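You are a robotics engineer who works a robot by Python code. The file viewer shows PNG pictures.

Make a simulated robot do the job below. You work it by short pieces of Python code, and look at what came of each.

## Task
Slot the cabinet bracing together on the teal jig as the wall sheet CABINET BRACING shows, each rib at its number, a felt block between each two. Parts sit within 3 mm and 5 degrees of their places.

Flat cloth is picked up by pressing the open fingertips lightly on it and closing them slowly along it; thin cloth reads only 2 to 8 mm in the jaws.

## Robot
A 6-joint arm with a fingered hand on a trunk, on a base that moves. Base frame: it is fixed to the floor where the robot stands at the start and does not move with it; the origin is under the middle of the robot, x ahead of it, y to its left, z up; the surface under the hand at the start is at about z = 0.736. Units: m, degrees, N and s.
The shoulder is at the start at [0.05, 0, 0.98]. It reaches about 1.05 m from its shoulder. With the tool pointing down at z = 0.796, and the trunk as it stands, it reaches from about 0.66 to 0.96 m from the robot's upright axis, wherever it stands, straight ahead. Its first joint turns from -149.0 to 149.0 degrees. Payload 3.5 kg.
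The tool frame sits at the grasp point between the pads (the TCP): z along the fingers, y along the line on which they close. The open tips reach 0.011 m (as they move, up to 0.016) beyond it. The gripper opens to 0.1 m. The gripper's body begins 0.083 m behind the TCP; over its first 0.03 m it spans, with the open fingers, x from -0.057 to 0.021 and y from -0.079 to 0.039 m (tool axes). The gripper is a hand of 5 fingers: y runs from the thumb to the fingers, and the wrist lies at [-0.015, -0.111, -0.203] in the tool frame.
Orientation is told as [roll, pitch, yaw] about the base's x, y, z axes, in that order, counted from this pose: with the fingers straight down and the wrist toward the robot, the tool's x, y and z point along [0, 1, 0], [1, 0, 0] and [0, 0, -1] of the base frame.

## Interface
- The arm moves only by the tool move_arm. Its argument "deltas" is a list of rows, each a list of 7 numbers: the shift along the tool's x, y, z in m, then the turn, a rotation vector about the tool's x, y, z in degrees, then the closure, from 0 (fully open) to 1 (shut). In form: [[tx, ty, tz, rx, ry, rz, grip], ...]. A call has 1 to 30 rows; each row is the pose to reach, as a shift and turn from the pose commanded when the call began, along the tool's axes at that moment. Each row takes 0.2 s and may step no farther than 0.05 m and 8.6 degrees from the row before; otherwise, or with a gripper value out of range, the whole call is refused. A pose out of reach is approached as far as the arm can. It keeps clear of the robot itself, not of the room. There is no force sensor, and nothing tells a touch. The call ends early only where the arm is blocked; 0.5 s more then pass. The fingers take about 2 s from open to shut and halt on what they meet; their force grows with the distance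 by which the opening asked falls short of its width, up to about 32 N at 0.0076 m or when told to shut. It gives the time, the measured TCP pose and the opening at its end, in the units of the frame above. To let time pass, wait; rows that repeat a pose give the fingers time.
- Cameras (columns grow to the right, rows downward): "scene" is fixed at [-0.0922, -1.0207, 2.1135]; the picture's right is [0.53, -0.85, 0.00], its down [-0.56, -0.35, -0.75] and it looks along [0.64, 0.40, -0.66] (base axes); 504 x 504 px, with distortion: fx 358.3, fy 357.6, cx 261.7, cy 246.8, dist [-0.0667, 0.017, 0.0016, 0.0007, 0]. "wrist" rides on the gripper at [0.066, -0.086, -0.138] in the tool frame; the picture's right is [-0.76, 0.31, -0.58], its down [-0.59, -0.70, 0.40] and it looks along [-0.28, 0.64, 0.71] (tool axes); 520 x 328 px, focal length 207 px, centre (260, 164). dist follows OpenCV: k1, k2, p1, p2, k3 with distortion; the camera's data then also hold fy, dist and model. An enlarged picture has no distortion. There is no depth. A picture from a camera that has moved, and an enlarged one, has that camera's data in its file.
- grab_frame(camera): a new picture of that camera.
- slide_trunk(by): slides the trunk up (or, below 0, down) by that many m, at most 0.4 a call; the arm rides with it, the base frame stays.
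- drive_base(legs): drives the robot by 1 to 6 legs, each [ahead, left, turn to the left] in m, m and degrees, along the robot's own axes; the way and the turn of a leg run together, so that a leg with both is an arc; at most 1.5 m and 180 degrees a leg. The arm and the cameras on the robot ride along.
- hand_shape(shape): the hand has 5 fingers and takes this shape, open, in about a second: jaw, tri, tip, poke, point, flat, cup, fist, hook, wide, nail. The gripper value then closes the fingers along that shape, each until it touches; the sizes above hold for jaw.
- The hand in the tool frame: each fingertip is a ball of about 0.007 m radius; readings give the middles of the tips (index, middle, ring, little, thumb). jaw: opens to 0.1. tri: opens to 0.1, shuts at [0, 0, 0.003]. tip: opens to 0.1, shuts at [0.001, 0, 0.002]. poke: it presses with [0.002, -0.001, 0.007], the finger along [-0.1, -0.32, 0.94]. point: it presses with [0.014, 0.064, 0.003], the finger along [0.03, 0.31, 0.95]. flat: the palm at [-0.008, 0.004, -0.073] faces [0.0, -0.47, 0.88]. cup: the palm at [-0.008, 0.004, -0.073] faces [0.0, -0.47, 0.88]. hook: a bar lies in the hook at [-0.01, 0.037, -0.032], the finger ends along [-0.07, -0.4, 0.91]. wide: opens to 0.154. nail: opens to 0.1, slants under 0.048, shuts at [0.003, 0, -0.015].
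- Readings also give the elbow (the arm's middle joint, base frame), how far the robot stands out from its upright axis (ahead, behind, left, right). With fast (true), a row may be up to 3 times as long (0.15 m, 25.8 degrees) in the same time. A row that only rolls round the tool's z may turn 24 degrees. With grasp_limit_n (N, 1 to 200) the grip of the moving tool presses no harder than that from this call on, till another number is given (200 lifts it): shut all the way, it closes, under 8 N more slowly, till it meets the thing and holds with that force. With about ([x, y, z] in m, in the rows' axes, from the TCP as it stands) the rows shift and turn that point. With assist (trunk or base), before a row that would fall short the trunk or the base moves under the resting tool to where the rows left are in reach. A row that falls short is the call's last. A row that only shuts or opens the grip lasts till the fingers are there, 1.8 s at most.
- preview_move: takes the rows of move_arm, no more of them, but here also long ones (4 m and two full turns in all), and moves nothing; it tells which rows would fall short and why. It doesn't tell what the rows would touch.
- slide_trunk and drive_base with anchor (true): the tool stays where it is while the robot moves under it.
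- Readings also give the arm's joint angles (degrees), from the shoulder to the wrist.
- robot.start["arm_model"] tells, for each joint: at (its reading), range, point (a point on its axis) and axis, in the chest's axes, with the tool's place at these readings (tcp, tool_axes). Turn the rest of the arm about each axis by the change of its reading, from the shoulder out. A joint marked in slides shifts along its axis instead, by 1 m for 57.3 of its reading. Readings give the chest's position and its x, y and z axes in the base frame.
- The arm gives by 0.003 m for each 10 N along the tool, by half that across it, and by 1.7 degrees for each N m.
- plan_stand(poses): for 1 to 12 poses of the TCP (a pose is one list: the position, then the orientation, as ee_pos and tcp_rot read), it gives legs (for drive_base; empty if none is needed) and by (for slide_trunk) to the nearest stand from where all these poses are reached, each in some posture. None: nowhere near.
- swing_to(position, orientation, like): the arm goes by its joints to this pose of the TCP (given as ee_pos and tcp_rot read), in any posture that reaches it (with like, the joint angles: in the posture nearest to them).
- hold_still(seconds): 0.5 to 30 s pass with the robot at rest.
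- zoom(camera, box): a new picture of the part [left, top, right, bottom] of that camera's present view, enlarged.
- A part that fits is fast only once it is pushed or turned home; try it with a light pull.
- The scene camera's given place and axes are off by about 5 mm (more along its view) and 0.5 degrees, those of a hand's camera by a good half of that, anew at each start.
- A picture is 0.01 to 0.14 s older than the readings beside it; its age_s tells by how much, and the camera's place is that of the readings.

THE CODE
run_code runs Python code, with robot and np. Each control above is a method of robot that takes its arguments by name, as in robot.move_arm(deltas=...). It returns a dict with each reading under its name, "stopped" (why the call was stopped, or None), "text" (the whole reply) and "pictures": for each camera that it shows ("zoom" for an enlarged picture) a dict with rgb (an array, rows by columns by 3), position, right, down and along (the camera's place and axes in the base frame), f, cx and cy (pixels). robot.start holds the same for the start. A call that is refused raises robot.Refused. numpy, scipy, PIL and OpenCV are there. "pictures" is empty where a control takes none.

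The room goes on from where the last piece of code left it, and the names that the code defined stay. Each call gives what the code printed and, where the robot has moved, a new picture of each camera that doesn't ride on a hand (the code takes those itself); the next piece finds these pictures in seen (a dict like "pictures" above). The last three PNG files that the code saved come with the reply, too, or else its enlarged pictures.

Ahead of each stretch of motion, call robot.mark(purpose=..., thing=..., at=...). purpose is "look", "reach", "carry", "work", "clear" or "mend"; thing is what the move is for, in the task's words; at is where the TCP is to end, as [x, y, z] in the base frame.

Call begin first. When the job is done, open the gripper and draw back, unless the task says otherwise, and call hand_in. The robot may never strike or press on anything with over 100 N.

Request:
begin()

```text
The code runs in /workdir/runs/start0.
clock: 0.0
ee_pos: [0.6373, 0.3813, 1.0716]
tcp_rot: [-0.1, -0.1, 0.0]
gripper_width: 0.0996
shape: jaw
fingertips: [[0.0059, 0.0548, 0.0], [-0.011, 0.0573, 0.0037], [-0.0274, 0.0567, 0.0001], [-0.0431, 0.0526, -0.0212], [-0.0001, -0.0586, 0.0031]]
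joint angles: [-37.4, 116.1, 0.0, 10.8, -21.5, -85.5, 33.2]
elbow: [0.4556, 0.3095, 1.2333]
trunk travel left (down, up): [-0.475, 0.235]
robot x, y, heading: [-0.0004, 0.0046, -0.0]
stands out: [0.708, 0.31, 0.466, 0.31]
chest position: [-0.0001, 0.0011, 0.9796]
chest axes: [[1.0, 0.0, 0.0008], [0.0, 1.0, -0.0015], [-0.0008, 0.0015, 1.0]]
at 0 s; pictures: scene
```

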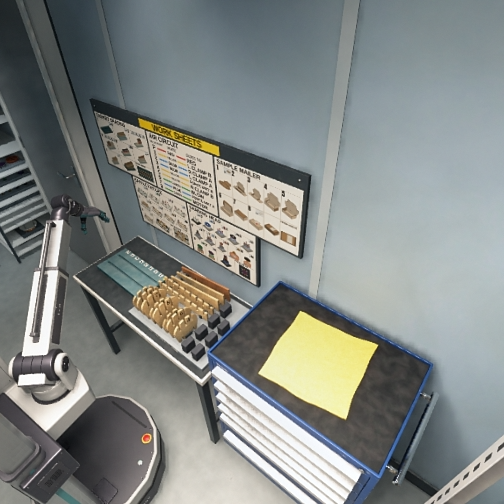

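```python
print(robot.start.keys())
print(robot.start['arm_model'])
from PIL import Image
def save(p,name,scale=1):
    im=Image.fromarray(p['rgb'].astype(np.uint8))
    if scale!=1: im=im.resize((int(im.width*scale),int(im.height*scale)),Image.LANCZOS)
    im.save(name)
r=robot.zoom(camera='scene',box=[70,220,260,410]); z1=r['pictures']['zoom']; save(z1,'z1.png'); print({k:v for k,v in z1.items() if k!='rgb'}, z1['rgb'].shape)
r=robot.zoom(camera='scene',box=[120,165,210,255]); z2=r['pictures']['zoom']; save(z2,'z2.png')
r=robot.grab_frame(camera='wrist'); w0=r['pictures']['wrist']; save(w0,'w0.png',2); print({k:v for k,v in w0.items() if k!='rgb'})
print(r['text'])
```

```text
dict_keys(['stopped', 'text', 'clock', 'ee_pos', 'tcp_rot', 'gripper_width', 'shape', 'fingertips', 'joint angles', 'elbow', 'trunk travel left (down, up)', 'robot x, y, heading', 'stands out', 'chest position', 'chest axes', 'pictures', 'arm_model'])
{'at': [-37.38, 116.14, 0.0, 10.82, -21.48, -85.54, 33.16], 'range': [[-147.0, 147.0], [38.0, 138.0], [0.0, 0.0], [0.0, 19.0], [-164.0, 164.0], [-115.0, 115.0], [-172.0, 172.0]], 'point': [[0.0506, -0.0012, -0.1297], [0.0507, -0.0014, 0.0003], [0.3077, 0.1945, 0.159], [0.4567, 0.3082, 0.251], [0.4567, 0.3082, 0.251], [0.5281, 0.3627, 0.2951], [0.5672, 0.3628, 0.2431]], 'axis': [[-0.0008, 0.0015, -1.0], [0.6071, -0.7946, -0.0016], [0.0, 0.0, 0.0], [0.7137, 0.5444, 0.4408], [0.7137, 0.5444, 0.4408], [0.437, -0.8378, 0.3272], [0.6012, 0.0015, -0.7991]], 'slides': [False, False, False, True, False, False, False], 'tcp': [0.6392, 0.3781, 0.0921], 'tool_axes': [[0.0, 1.0, 0.0019], [1.0, 0.0, -0.0007], [-0.0007, 0.0019, -1.0]]}
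{'position': array([-0.0922, -1.0207,  2.1135]), 'right': array([ 0.5279, -0.8493,  0.    ]), 'down': array([-0.5601, -0.3481, -0.7517]), 'along': array([ 0.6384,  0.3968, -0.6595]), 'f': 921.0, 'cx': 508.2, 'cy': 71.1, 'age_s': 0.074} (504, 504, 3)
{'position': array([0.551 , 0.4465, 1.2104]), 'right': array([ 0.307 , -0.7562,  0.5779]), 'down': array([-0.7027, -0.5896, -0.3983]), 'along': array([ 0.6419, -0.2838, -0.7124]), 'f': 206.9, 'cx': 260.0, 'cy': 164.0, 'age_s': 0.015}
taken
at 0 s; pictures: z1.png, z2.png, w0.png
```

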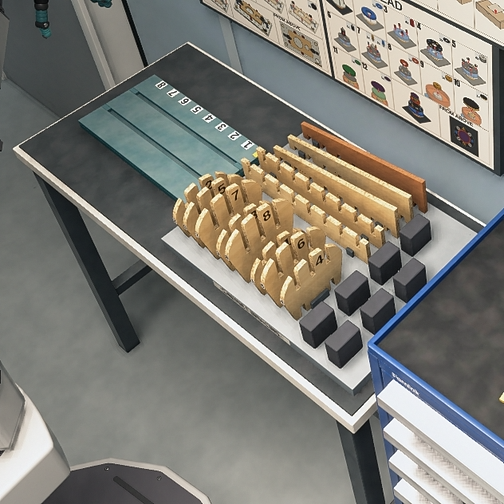

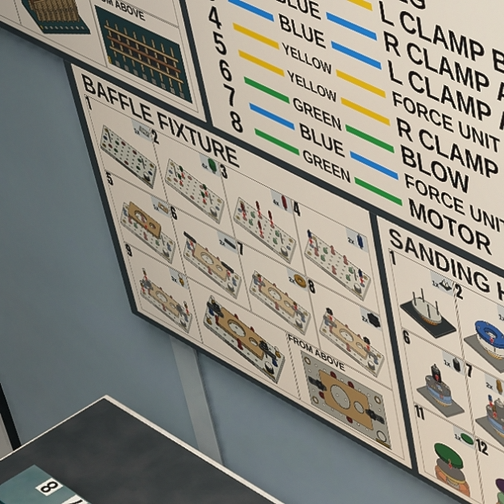

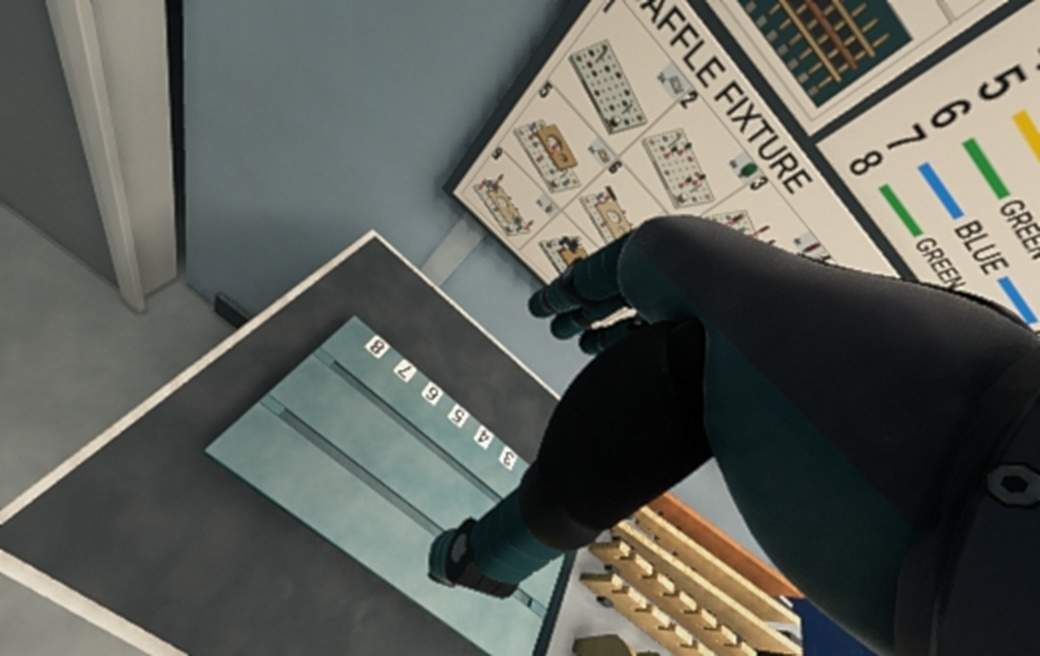

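```python
r=robot.zoom(camera='scene',box=[80,100,165,185]); z=r['pictures']['zoom']; save(z,'z1.png',2)
r=robot.zoom(camera='scene',box=[125,270,205,350]); z=r['pictures']['zoom']; save(z,'z2.png',2)
r=robot.zoom(camera='scene',box=[160,255,245,340]); z=r['pictures']['zoom']; save(z,'z3.png',2)
```

```text
at 0 s; pictures: z1.png, z2.png, z3.png
```

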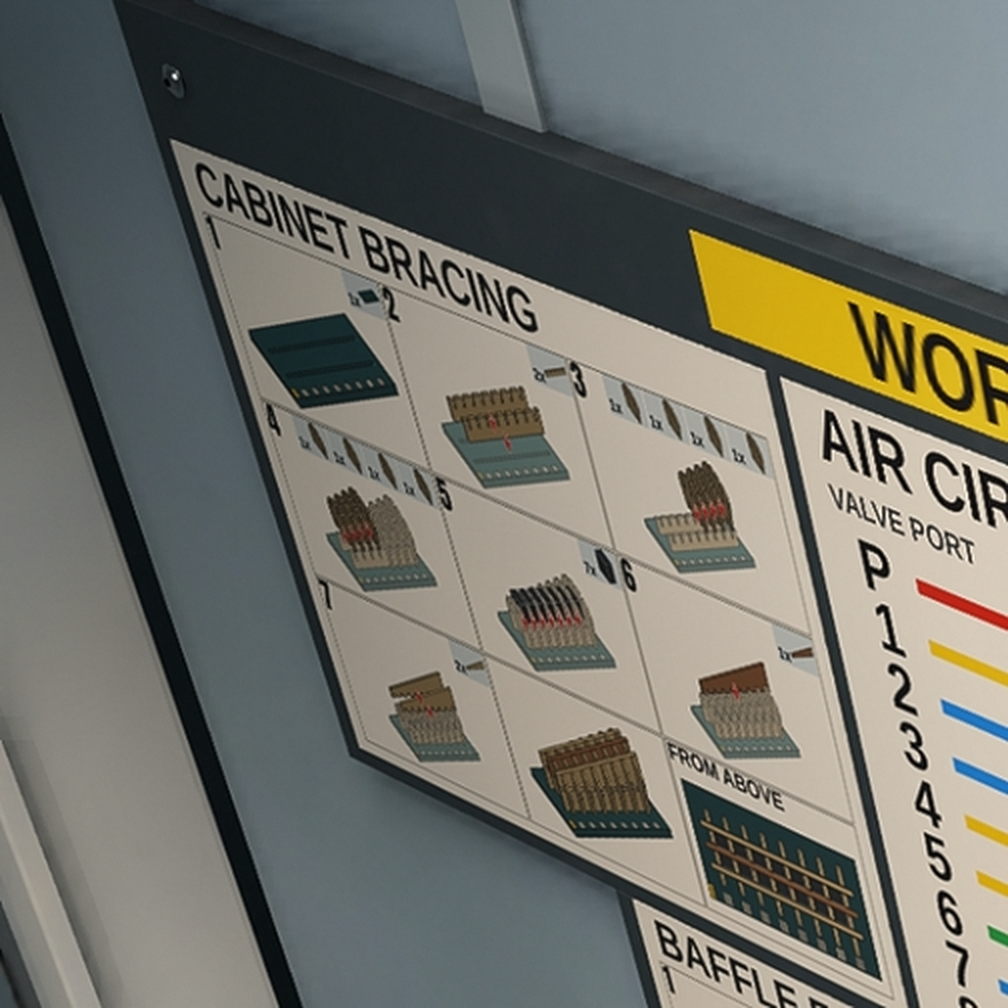

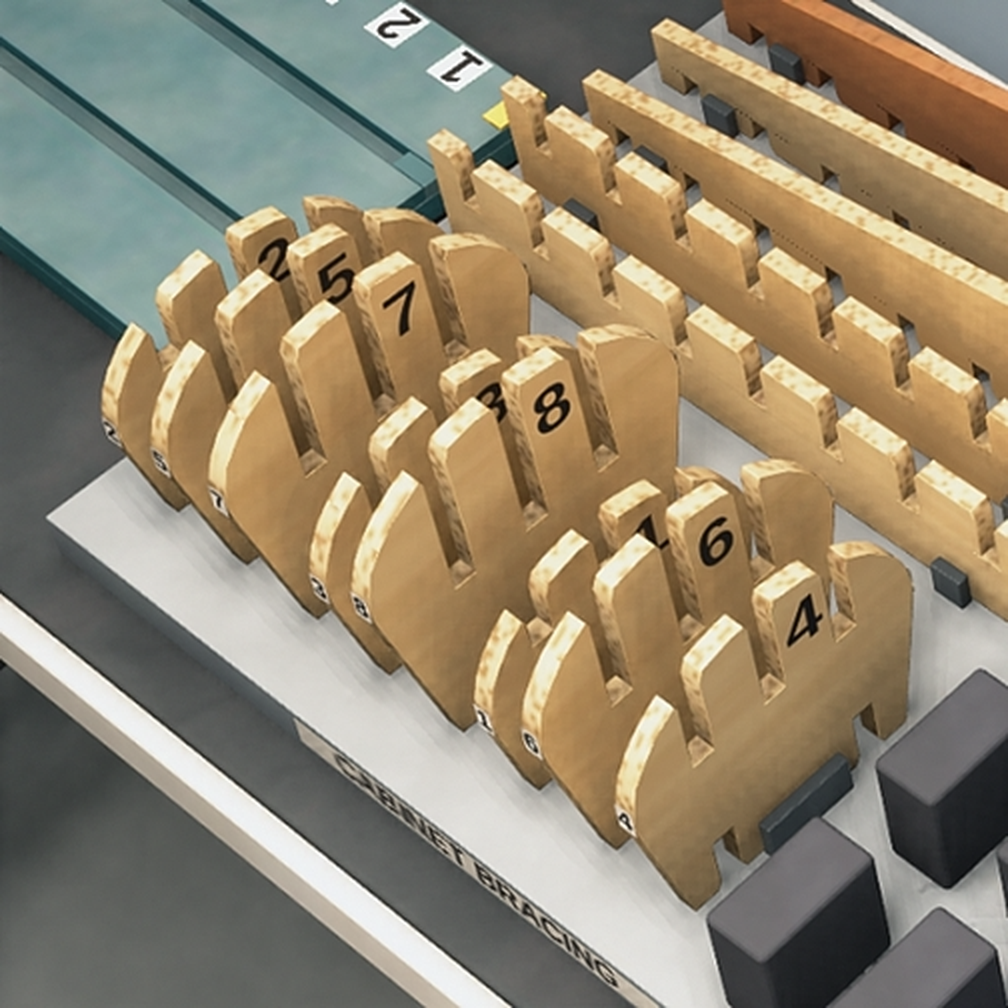

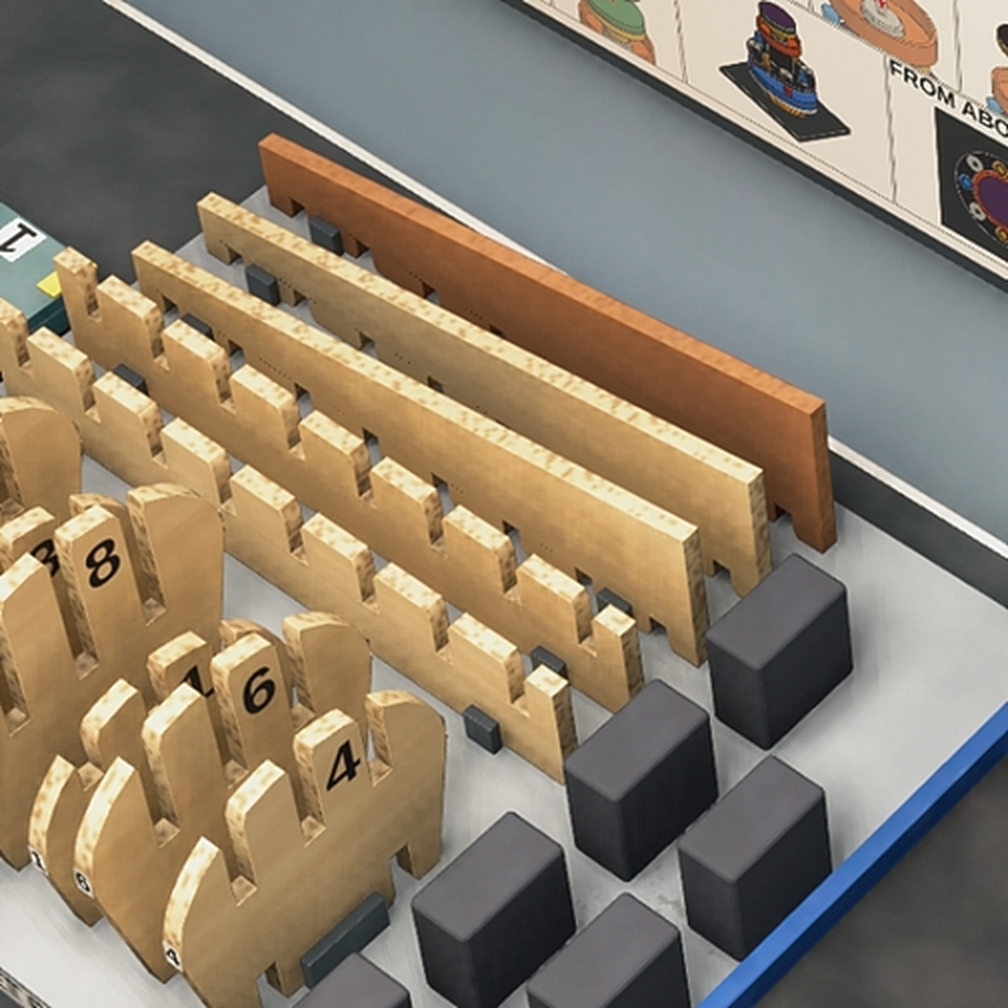

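```python
r=robot.zoom(camera='scene',box=[98,118,148,168]); z=r['pictures']['zoom']; save(z,'z1.png',2)
r=robot.zoom(camera='scene',box=[108,142,158,192]); z=r['pictures']['zoom']; save(z,'z2.png',2)
r=robot.zoom(camera='wrist',box=[350,0,480,82]); z=r['pictures']['zoom']; save(z,'z3.png',2)
```

```text
at 0 s; pictures: z1.png, z2.png, z3.png
```

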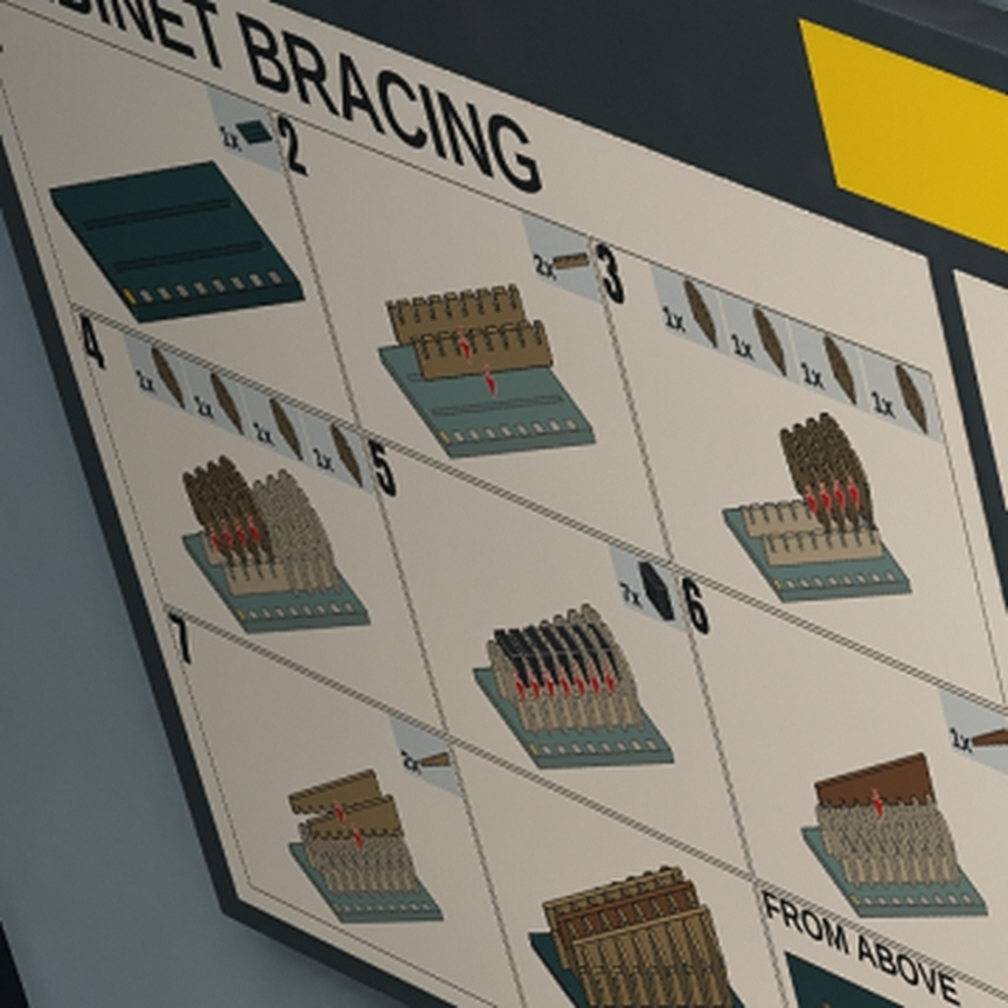

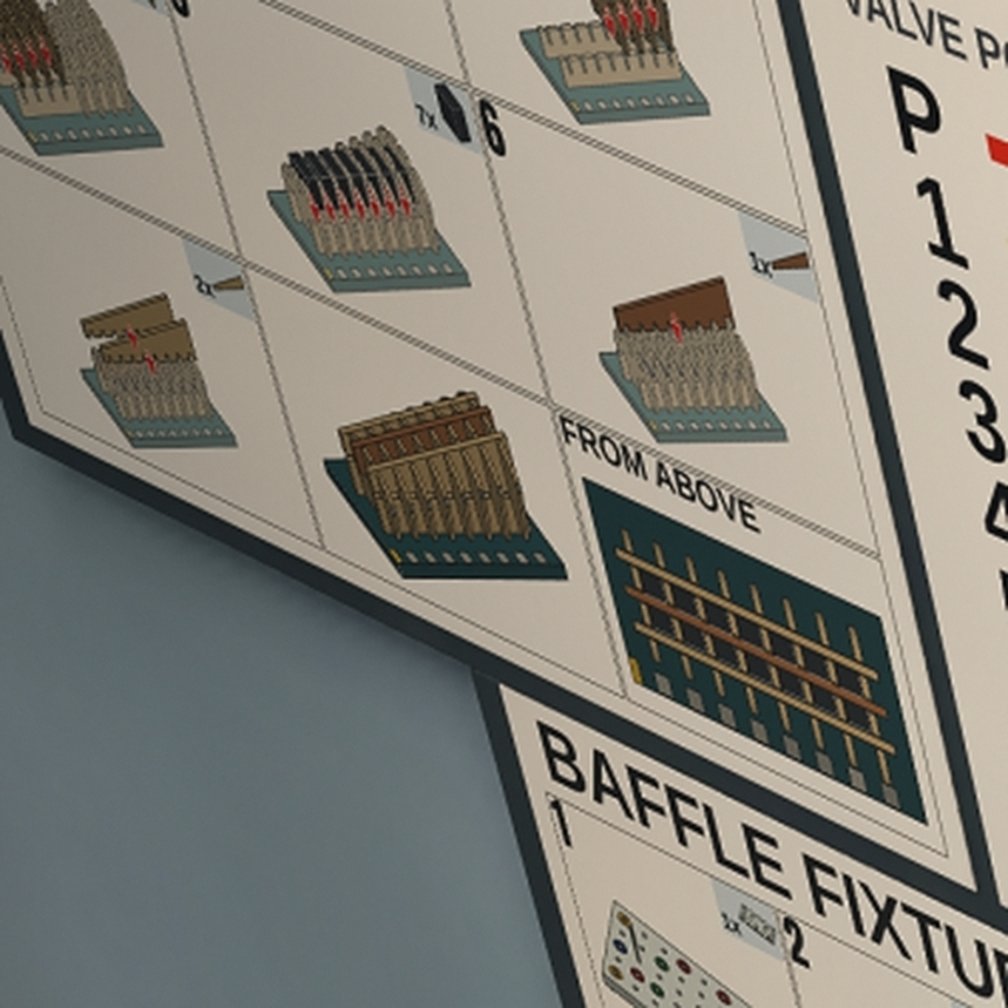

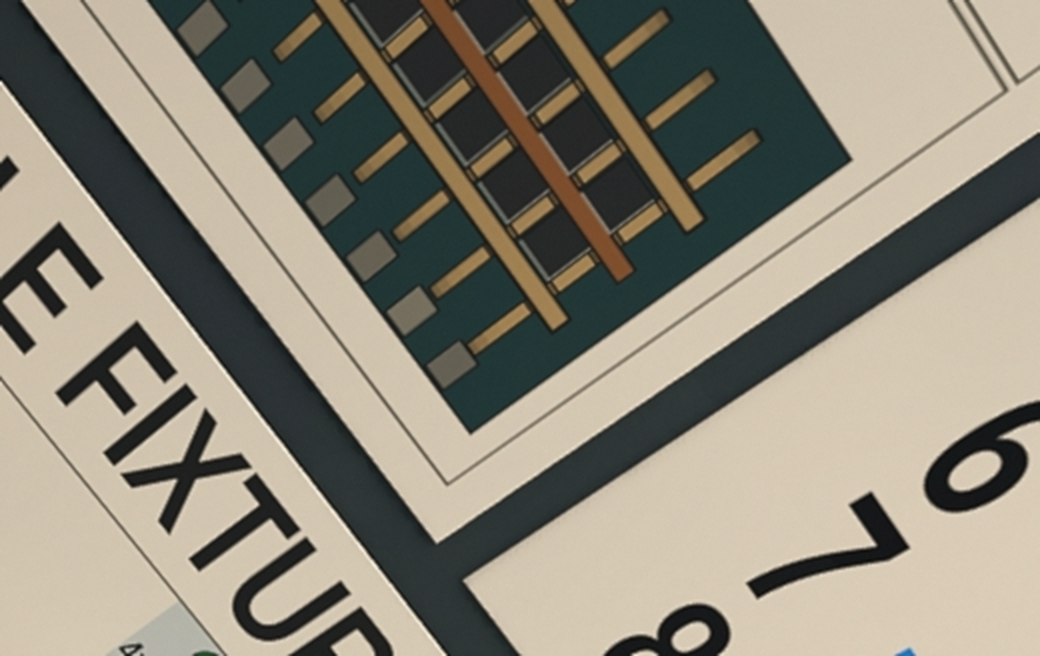

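```python
import cv2, pickle, os
from PIL import Image, ImageDraw
from scipy.spatial.transform import Rotation as Rot
from scipy.optimize import least_squares
np.set_printoptions(precision=4,suppress=True,linewidth=160)
def camR(p): 
    R=np.array([p['right'],p['down'],p['along']],float)
    U,S,Vt=np.linalg.svd(R); return U@Vt
def ray(p,u,v):
    d=camR(p).T@np.array([(u-p['cx'])/p['f'],(v-p['cy'])/p['f'],1.]); return d/np.linalg.norm(d)
def onplane(p,u,v,val,ax=2):
    d=ray(p,u,v); o=np.array(p['position']); return o+d*(val-o[ax])/d[ax]
def proj(p,X):
    X=np.atleast_2d(X); c=(X-np.array(p['position']))@camR(p).T
    return np.c_[p['cx']+p['f']*c[:,0]/c[:,2],p['cy']+p['f']*c[:,1]/c[:,2]]
def zoom(cam,box):
    return robot.zoom(camera=cam,box=[float(b) for b in box])['pictures']['zoom']
zj=zoom('scene',[90,235,174,319]); save(zj,'z1.png',2)
wj=zoom('wrist',[95,145,295,328]); save(wj,'z2.png',2); print(wj['rgb'].shape,{k:v for k,v in wj.items() if k!='rgb'})
wk=zoom('wrist',[270,230,426,328]); save(wk,'z3.png',2); print(wk['rgb'].shape,{k:v for k,v in wk.items() if k!='rgb'})
print({k:v for k,v in zj.items() if k!='rgb'})
print({k:v for k,v in robot.start['pictures']['scene'].items() if k!='rgb'})
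print(repr(robot.start['ee_pos']),repr(robot.start['tcp_rot']), repr(wj['right']))
```

```text
(328, 520, 3) {'position': array([0.551 , 0.4465, 1.2104]), 'right': array([ 0.307 , -0.7562,  0.5779]), 'down': array([-0.7027, -0.5896, -0.3983]), 'along': array([ 0.6419, -0.2838, -0.7124]), 'f': 370.9, 'cx': 376.5, 'cy': 34.1, 'age_s': 0.015}
(328, 520, 3) {'position': array([0.551 , 0.4465, 1.2104]), 'right': array([ 0.307 , -0.7562,  0.5779]), 'down': array([-0.7027, -0.5896, -0.3983]), 'along': array([ 0.6419, -0.2838, -0.7124]), 'f': 689.7, 'cx': -33.3, 'cy': -218.7, 'age_s': 0.015}
{'position': array([-0.0922, -1.0207,  2.1135]), 'right': array([ 0.5279, -0.8493,  0.    ]), 'down': array([-0.5601, -0.3481, -0.7517]), 'along': array([ 0.6384,  0.3968, -0.6595]), 'f': 2084.0, 'cx': 1016.6, 'cy': 73.6, 'age_s': 0.074}
{'position': array([-0.0922, -1.0207,  2.1135]), 'right': array([ 0.5279, -0.8493,  0.    ]), 'down': array([-0.5601, -0.3481, -0.7517]), 'along': array([ 0.6384,  0.3968, -0.6595]), 'f': 358.3, 'cx': 261.7, 'cy': 246.8, 'fy': 357.6, 'dist': array([-0.0667,  0.017 ,  0.0016,  0.0007,  0.    ]), 'model': 'radial', 'age_s': 0.074}
[0.6373, 0.3813, 1.0716] [-0.1, -0.1, 0.0] array([ 0.307 , -0.7562,  0.5779])
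at 0 s; pictures: z1.png, z2.png, z3.png
```

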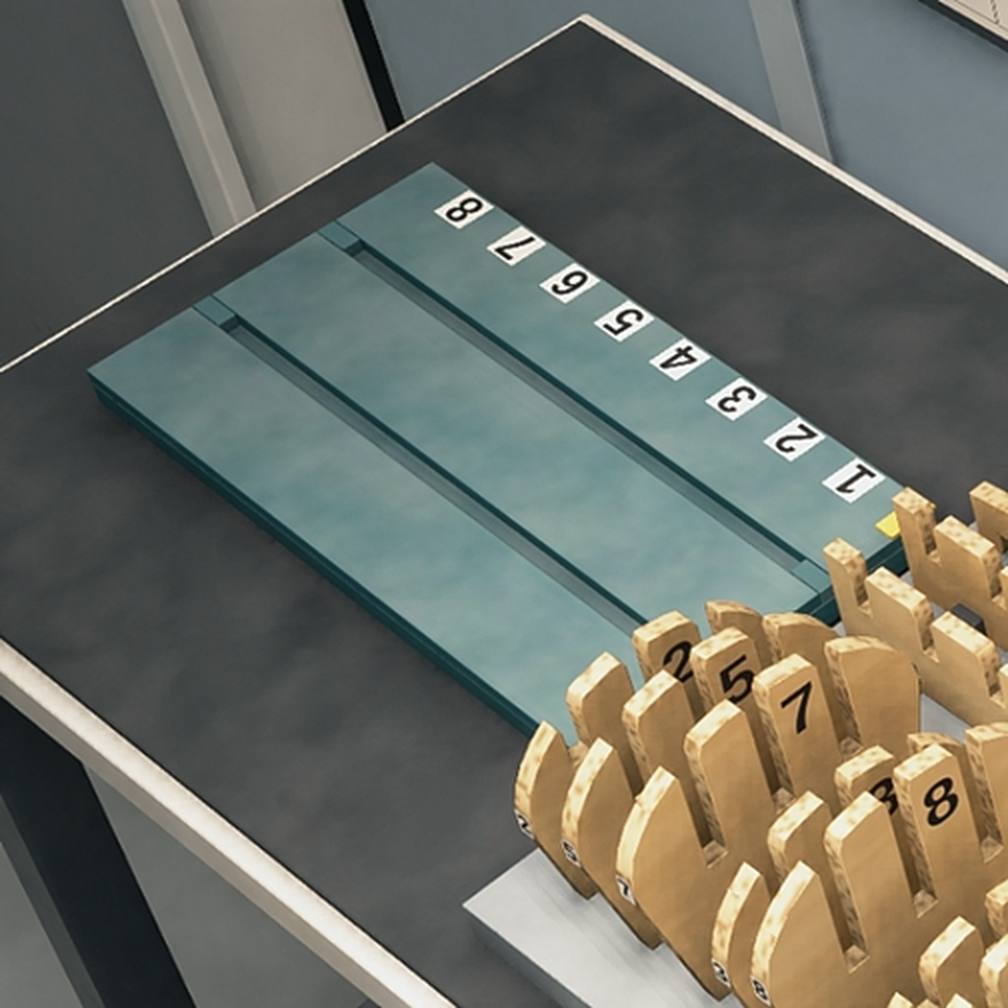

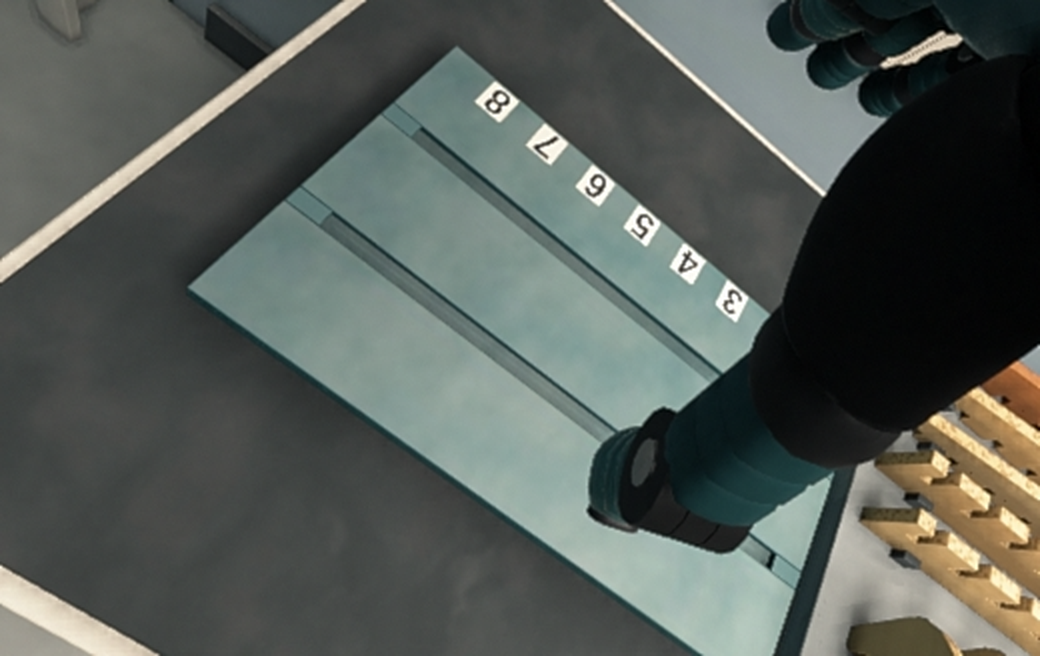

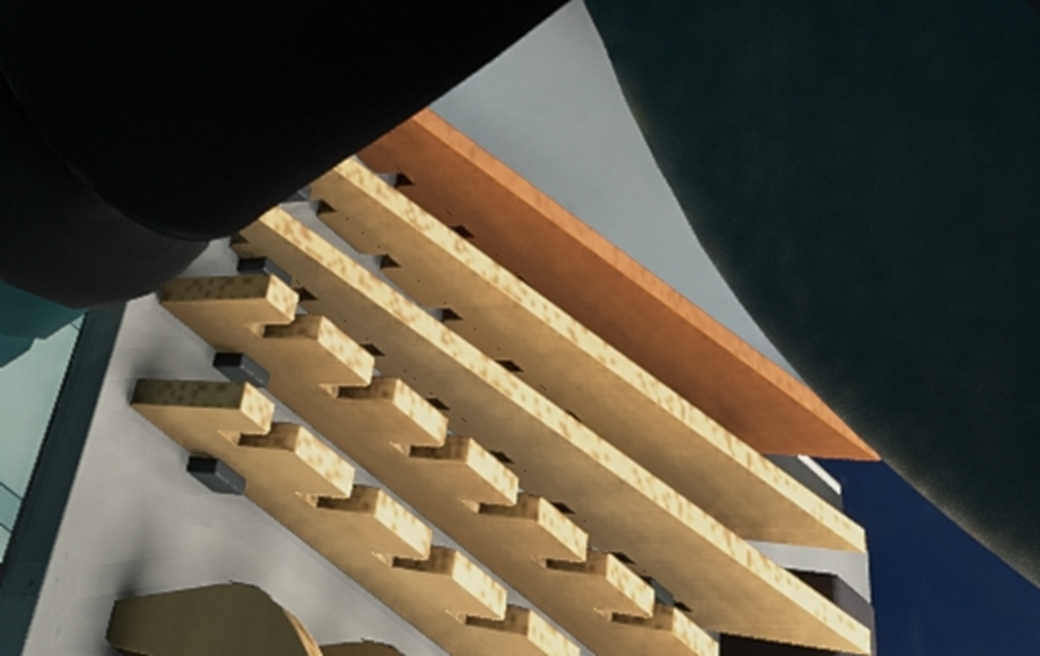

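```python
def tri(obs):
    A=np.zeros((3,3));b=np.zeros(3)
    for p,u,v in obs:
        d=ray(p,u,v);M=np.eye(3)-np.outer(d,d);A+=M;b+=M@np.array(p['position'])
    X=np.linalg.solve(A,b)
    res=[np.linalg.norm(np.cross(X-np.array(p['position']),ray(p,u,v))) for p,u,v in obs]
    return X,np.array(res)
for n,a,b in [('A',(87,371),(188,287)),('B',(433,162),(457,46)),('8',(463,209),(497,102)),('3',(736,399),(731,301))]:
    print(n,tri([(zj,a[0]/2,a[1]/2),(wj,b[0]/2,b[1]/2)]))
for zz in (0.736,0.75,0.76):
    print(zz)
    for n,a,b in [('A',(87,371),(188,287)),('B',(433,162),(457,46)),('8',(463,209),(497,102)),('3',(736,399),(731,301))]:
        print(n,onplane(zj,a[0]/2,a[1]/2,zz),onplane(wj,b[0]/2,b[1]/2,zz))
print('table corner',tri([(zj,583/2,15/2),(w0,373/2,231/2)]),onplane(zj,583/2,15/2,.736),onplane(w0,373/2,231/2,.736))
print('rail1 top corner',tri([(zj,824/2,544/2),(wk,240/2,405/2)]))
print('rail2 top corner',tri([(zj,893/2,493/2),(wk,266/2,299/2)]))
```

```text
A (array([0.6195, 0.4913, 0.7467]), array([0.005, 0.005]))
B (array([0.8071, 0.4643, 0.7543]), array([0.0075, 0.0075]))
8 (array([0.7892, 0.423 , 0.7558]), array([0.0071, 0.0071]))
3 (array([0.762 , 0.2124, 0.7581]), array([0.0065, 0.0065]))
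0.736
A [0.62   0.5041 0.736 ] [0.626  0.4907 0.736 ]
B [0.8102 0.4806 0.736 ] [0.8264 0.4646 0.736 ]
8 [0.7936 0.441  0.736 ] [0.8081 0.4212 0.736 ]
3 [0.7682 0.2302 0.736 ] [0.7799 0.1987 0.736 ]
0.75
A [0.6128 0.4886 0.75  ] [0.6238 0.4894 0.75  ]
B [0.801  0.4653 0.75  ] [0.8182 0.4641 0.75  ]
8 [0.7846 0.4261 0.75  ] [0.8005 0.4219 0.75  ]
3 [0.7595 0.2175 0.75  ] [0.7731 0.206  0.75  ]
0.76
A [0.6076 0.4776 0.76  ] [0.6222 0.4884 0.76  ]
B [0.7945 0.4544 0.76  ] [0.8124 0.4637 0.76  ]
8 [0.7782 0.4155 0.76  ] [0.7951 0.4224 0.76  ]
3 [0.7532 0.2084 0.76  ] [0.7683 0.2112 0.76  ]
table corner (array([0.9465, 0.5167, 0.7302]), array([0.0084, 0.0084])) [0.9318 0.5036 0.736 ] [0.9525 0.5173 0.736 ]
rail1 top corner (array([0.6797, 0.0627, 0.8167]), array([0.0049, 0.0049]))
rail2 top corner (array([0.7166, 0.0584, 0.8174]), array([0.0045, 0.0045]))
at 0 s; pictures: none, as the robot has not moved
```

```python
import time,datetime
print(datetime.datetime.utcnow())
def mosaic(cam,box,k=6.0):
    # undistorted pinhole picture of the box, k times enlarged
    W,H=(520,328) if cam=='wrist' else (504,504)
    tw,th=W/k,H/k
    l,t,r,b=box
    nx=max(1,int(np.ceil((r-l-tw*0.04)/(tw*0.96)))); ny=max(1,int(np.ceil((b-t-th*0.04)/(th*0.96))))
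    xs=np.linspace(l,r-tw,nx) if nx>1 else [min(max((l+r-tw)/2,0),W-tw)]
    ys=np.linspace(t,b-th,ny) if ny>1 else [min(max((t+b-th)/2,0),H-th)]
    tiles=[zoom(cam,[x,y,x+tw,y+th]) for y in ys for x in xs]
    f=float(np.median([z['f'] for z in tiles]))
    x0=min(-z['cx']/z['f'] for z in tiles);x1=max((W-z['cx'])/z['f'] for z in tiles)
    y0=min(-z['cy']/z['f'] for z in tiles);y1=max((H-z['cy'])/z['f'] for z in tiles)
    cx,cy=-x0*f,-y0*f; ow,oh=int((x1-x0)*f),int((y1-y0)*f)
    acc=np.zeros((oh,ow,3),np.float32);wt=np.zeros((oh,ow),np.float32)
    wy=np.minimum(np.arange(H)+.5,H-np.arange(H)-.5);wx=np.minimum(np.arange(W)+.5,W-np.arange(W)-.5)
    ww=(np.minimum(wy,20)[:,None]*np.minimum(wx,20)[None,:]).astype(np.float32)
    for z in tiles:
        s=f/z['f']
        M=np.array([[s,0,cx-s*z['cx']+0.5*s-0.5],[0,s,cy-s*z['cy']+0.5*s-0.5]])
        a=cv2.warpAffine(z['rgb'].astype(np.float32),M,(ow,oh),flags=cv2.INTER_CUBIC,borderMode=cv2.BORDER_REPLICATE)
        w=cv2.warpAffine(ww,M,(ow,oh),flags=cv2.INTER_LINEAR)
        acc+=a*w[...,None];wt+=w
    out=np.clip(acc/np.maximum(wt,1e-6)[...,None],0,255).astype(np.uint8)
    p={k_:np.array(v) for k_,v in tiles[0].items() if k_ in('position','right','down','along')}
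    p.update(rgb=out,f=f,cx=cx,cy=cy,cam=cam)
    return p
t=time.time()
S0=mosaic('scene',[70,225,250,395]); print(S0['rgb'].shape,S0['f'],time.time()-t)
t=time.time()
W0=mosaic('wrist',[80,100,430,328],4); print(W0['rgb'].shape,W0['f'],time.time()-t)
save(S0,'z1.png'); save(W0,'z2.png')
zh=zoom('scene',[40,180,124,264]); save(zh,'z3.png',2)
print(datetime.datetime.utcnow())
```

```text
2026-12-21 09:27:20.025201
(1029, 1086, 3) 2094.7 7.553704500198364
(912, 1400, 3) 827.6 5.144379377365112
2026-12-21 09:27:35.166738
at 0 s; pictures: z1.png, z2.png, z3.png
```

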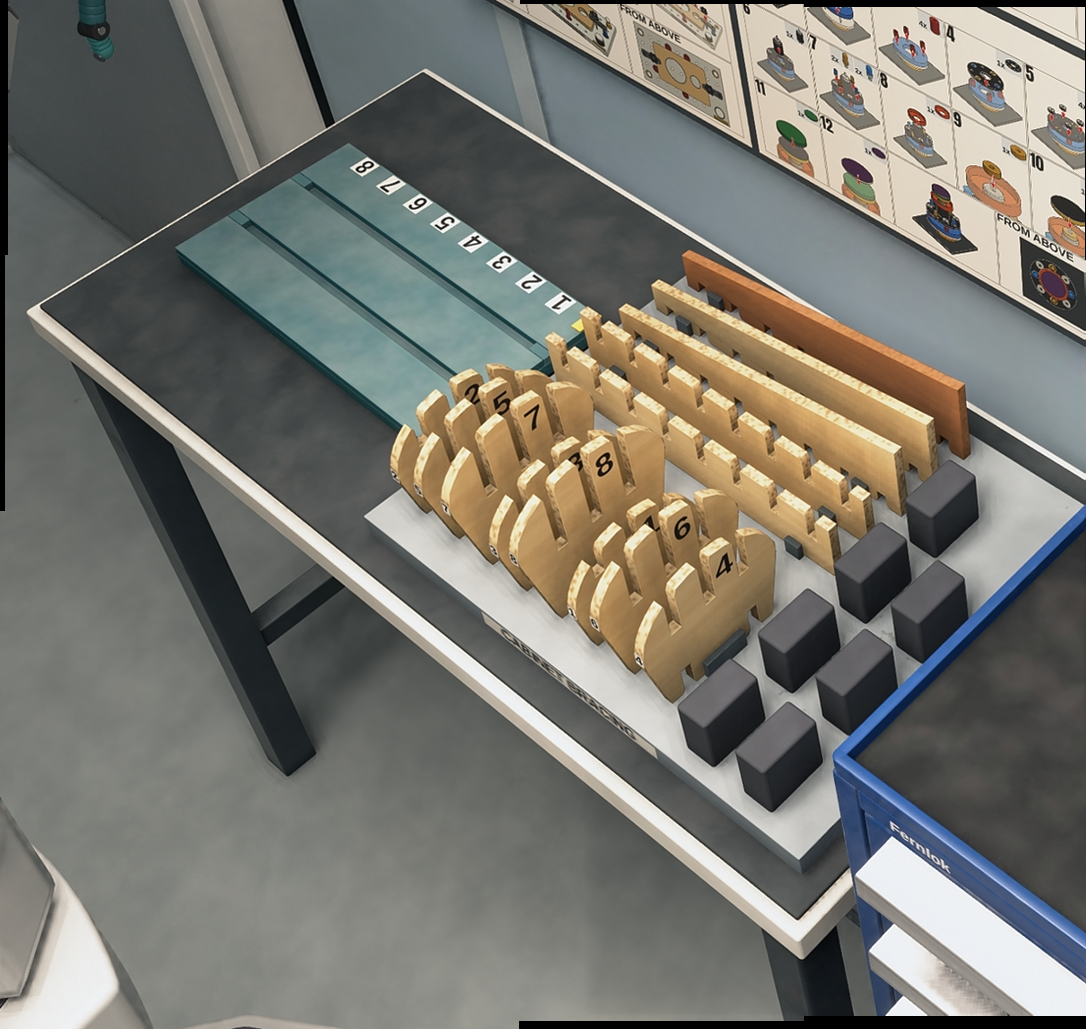

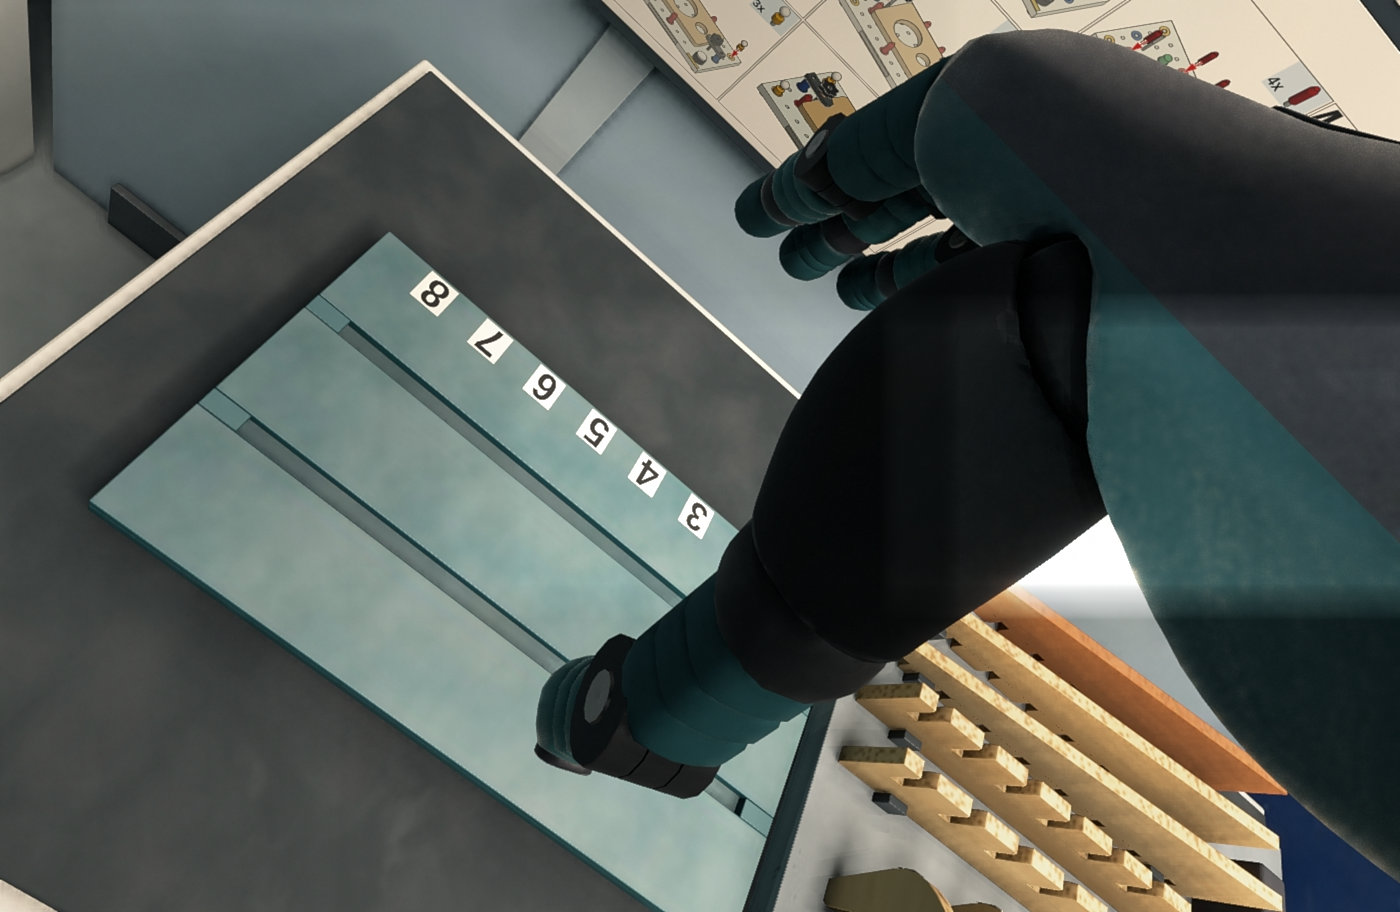

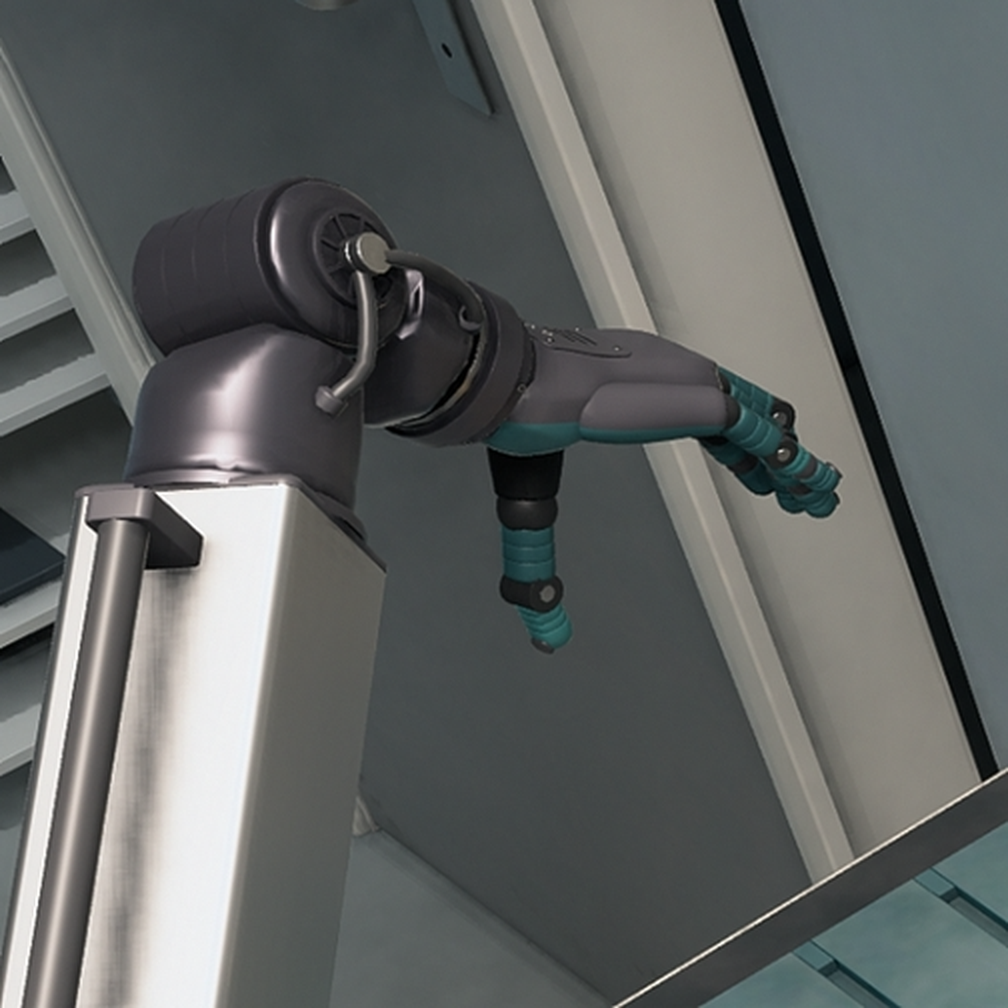

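```python
def crop(p,box,name,scale=None,pts=None,segs=None,tick=None,gamma=1.0):
    l,t,r,b=[int(v) for v in box]
    im=Image.fromarray(p['rgb'].astype(np.uint8)).crop((l,t,r,b))
    if gamma!=1: im=Image.fromarray((255*(np.array(im)/255.)**gamma).astype(np.uint8))
    if scale is None: scale=min(1300/(r-l),1000/(b-t))
    im=im.resize((int((r-l)*scale),int((b-t)*scale)),Image.BICUBIC); d=ImageDraw.Draw(im)
    if tick is None: tick=[v for v in (5,10,20,50,100,200,500) if v*scale>=55][0]
    if tick:
        for x in range((l//tick+1)*tick,r,tick):
            X=(x-l)*scale; d.line([(X,0),(X,8)],fill=(255,255,0)); d.text((X+2,8),str(x),fill=(255,255,0))
            for y in range((t//tick+1)*tick,b,tick):
                Y=(y-t)*scale; d.ellipse([X-1,Y-1,X+1,Y+1],fill=(255,0,255))
        for y in range((t//tick+1)*tick,b,tick):
            Y=(y-t)*scale; d.line([(0,Y),(8,Y)],fill=(255,255,0)); d.text((10,Y-5),str(y),fill=(255,255,0))
    if segs is not None:
        for s in segs:
            col=s[2] if len(s)>2 else (255,0,0)
            d.line([((s[0][0]-l)*scale,(s[0][1]-t)*scale),((s[1][0]-l)*scale,(s[1][1]-t)*scale)],fill=col)
    if pts is not None:
        for q in pts:
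            X,Y=(q[0]-l)*scale,(q[1]-t)*scale; d.line([(X-4,Y),(X+4,Y)],fill=(255,0,0)); d.line([(X,Y-4),(X,Y+4)],fill=(255,0,0))
    im.save(name)
crop(S0,[520,230,780,430],'z1.png')
crop(S0,[760,360,1020,600],'z2.png')
crop(W0,[800,570,1310,912],'z3.png')
```

```text
at 0 s; pictures: z1.png, z2.png, z3.png
```

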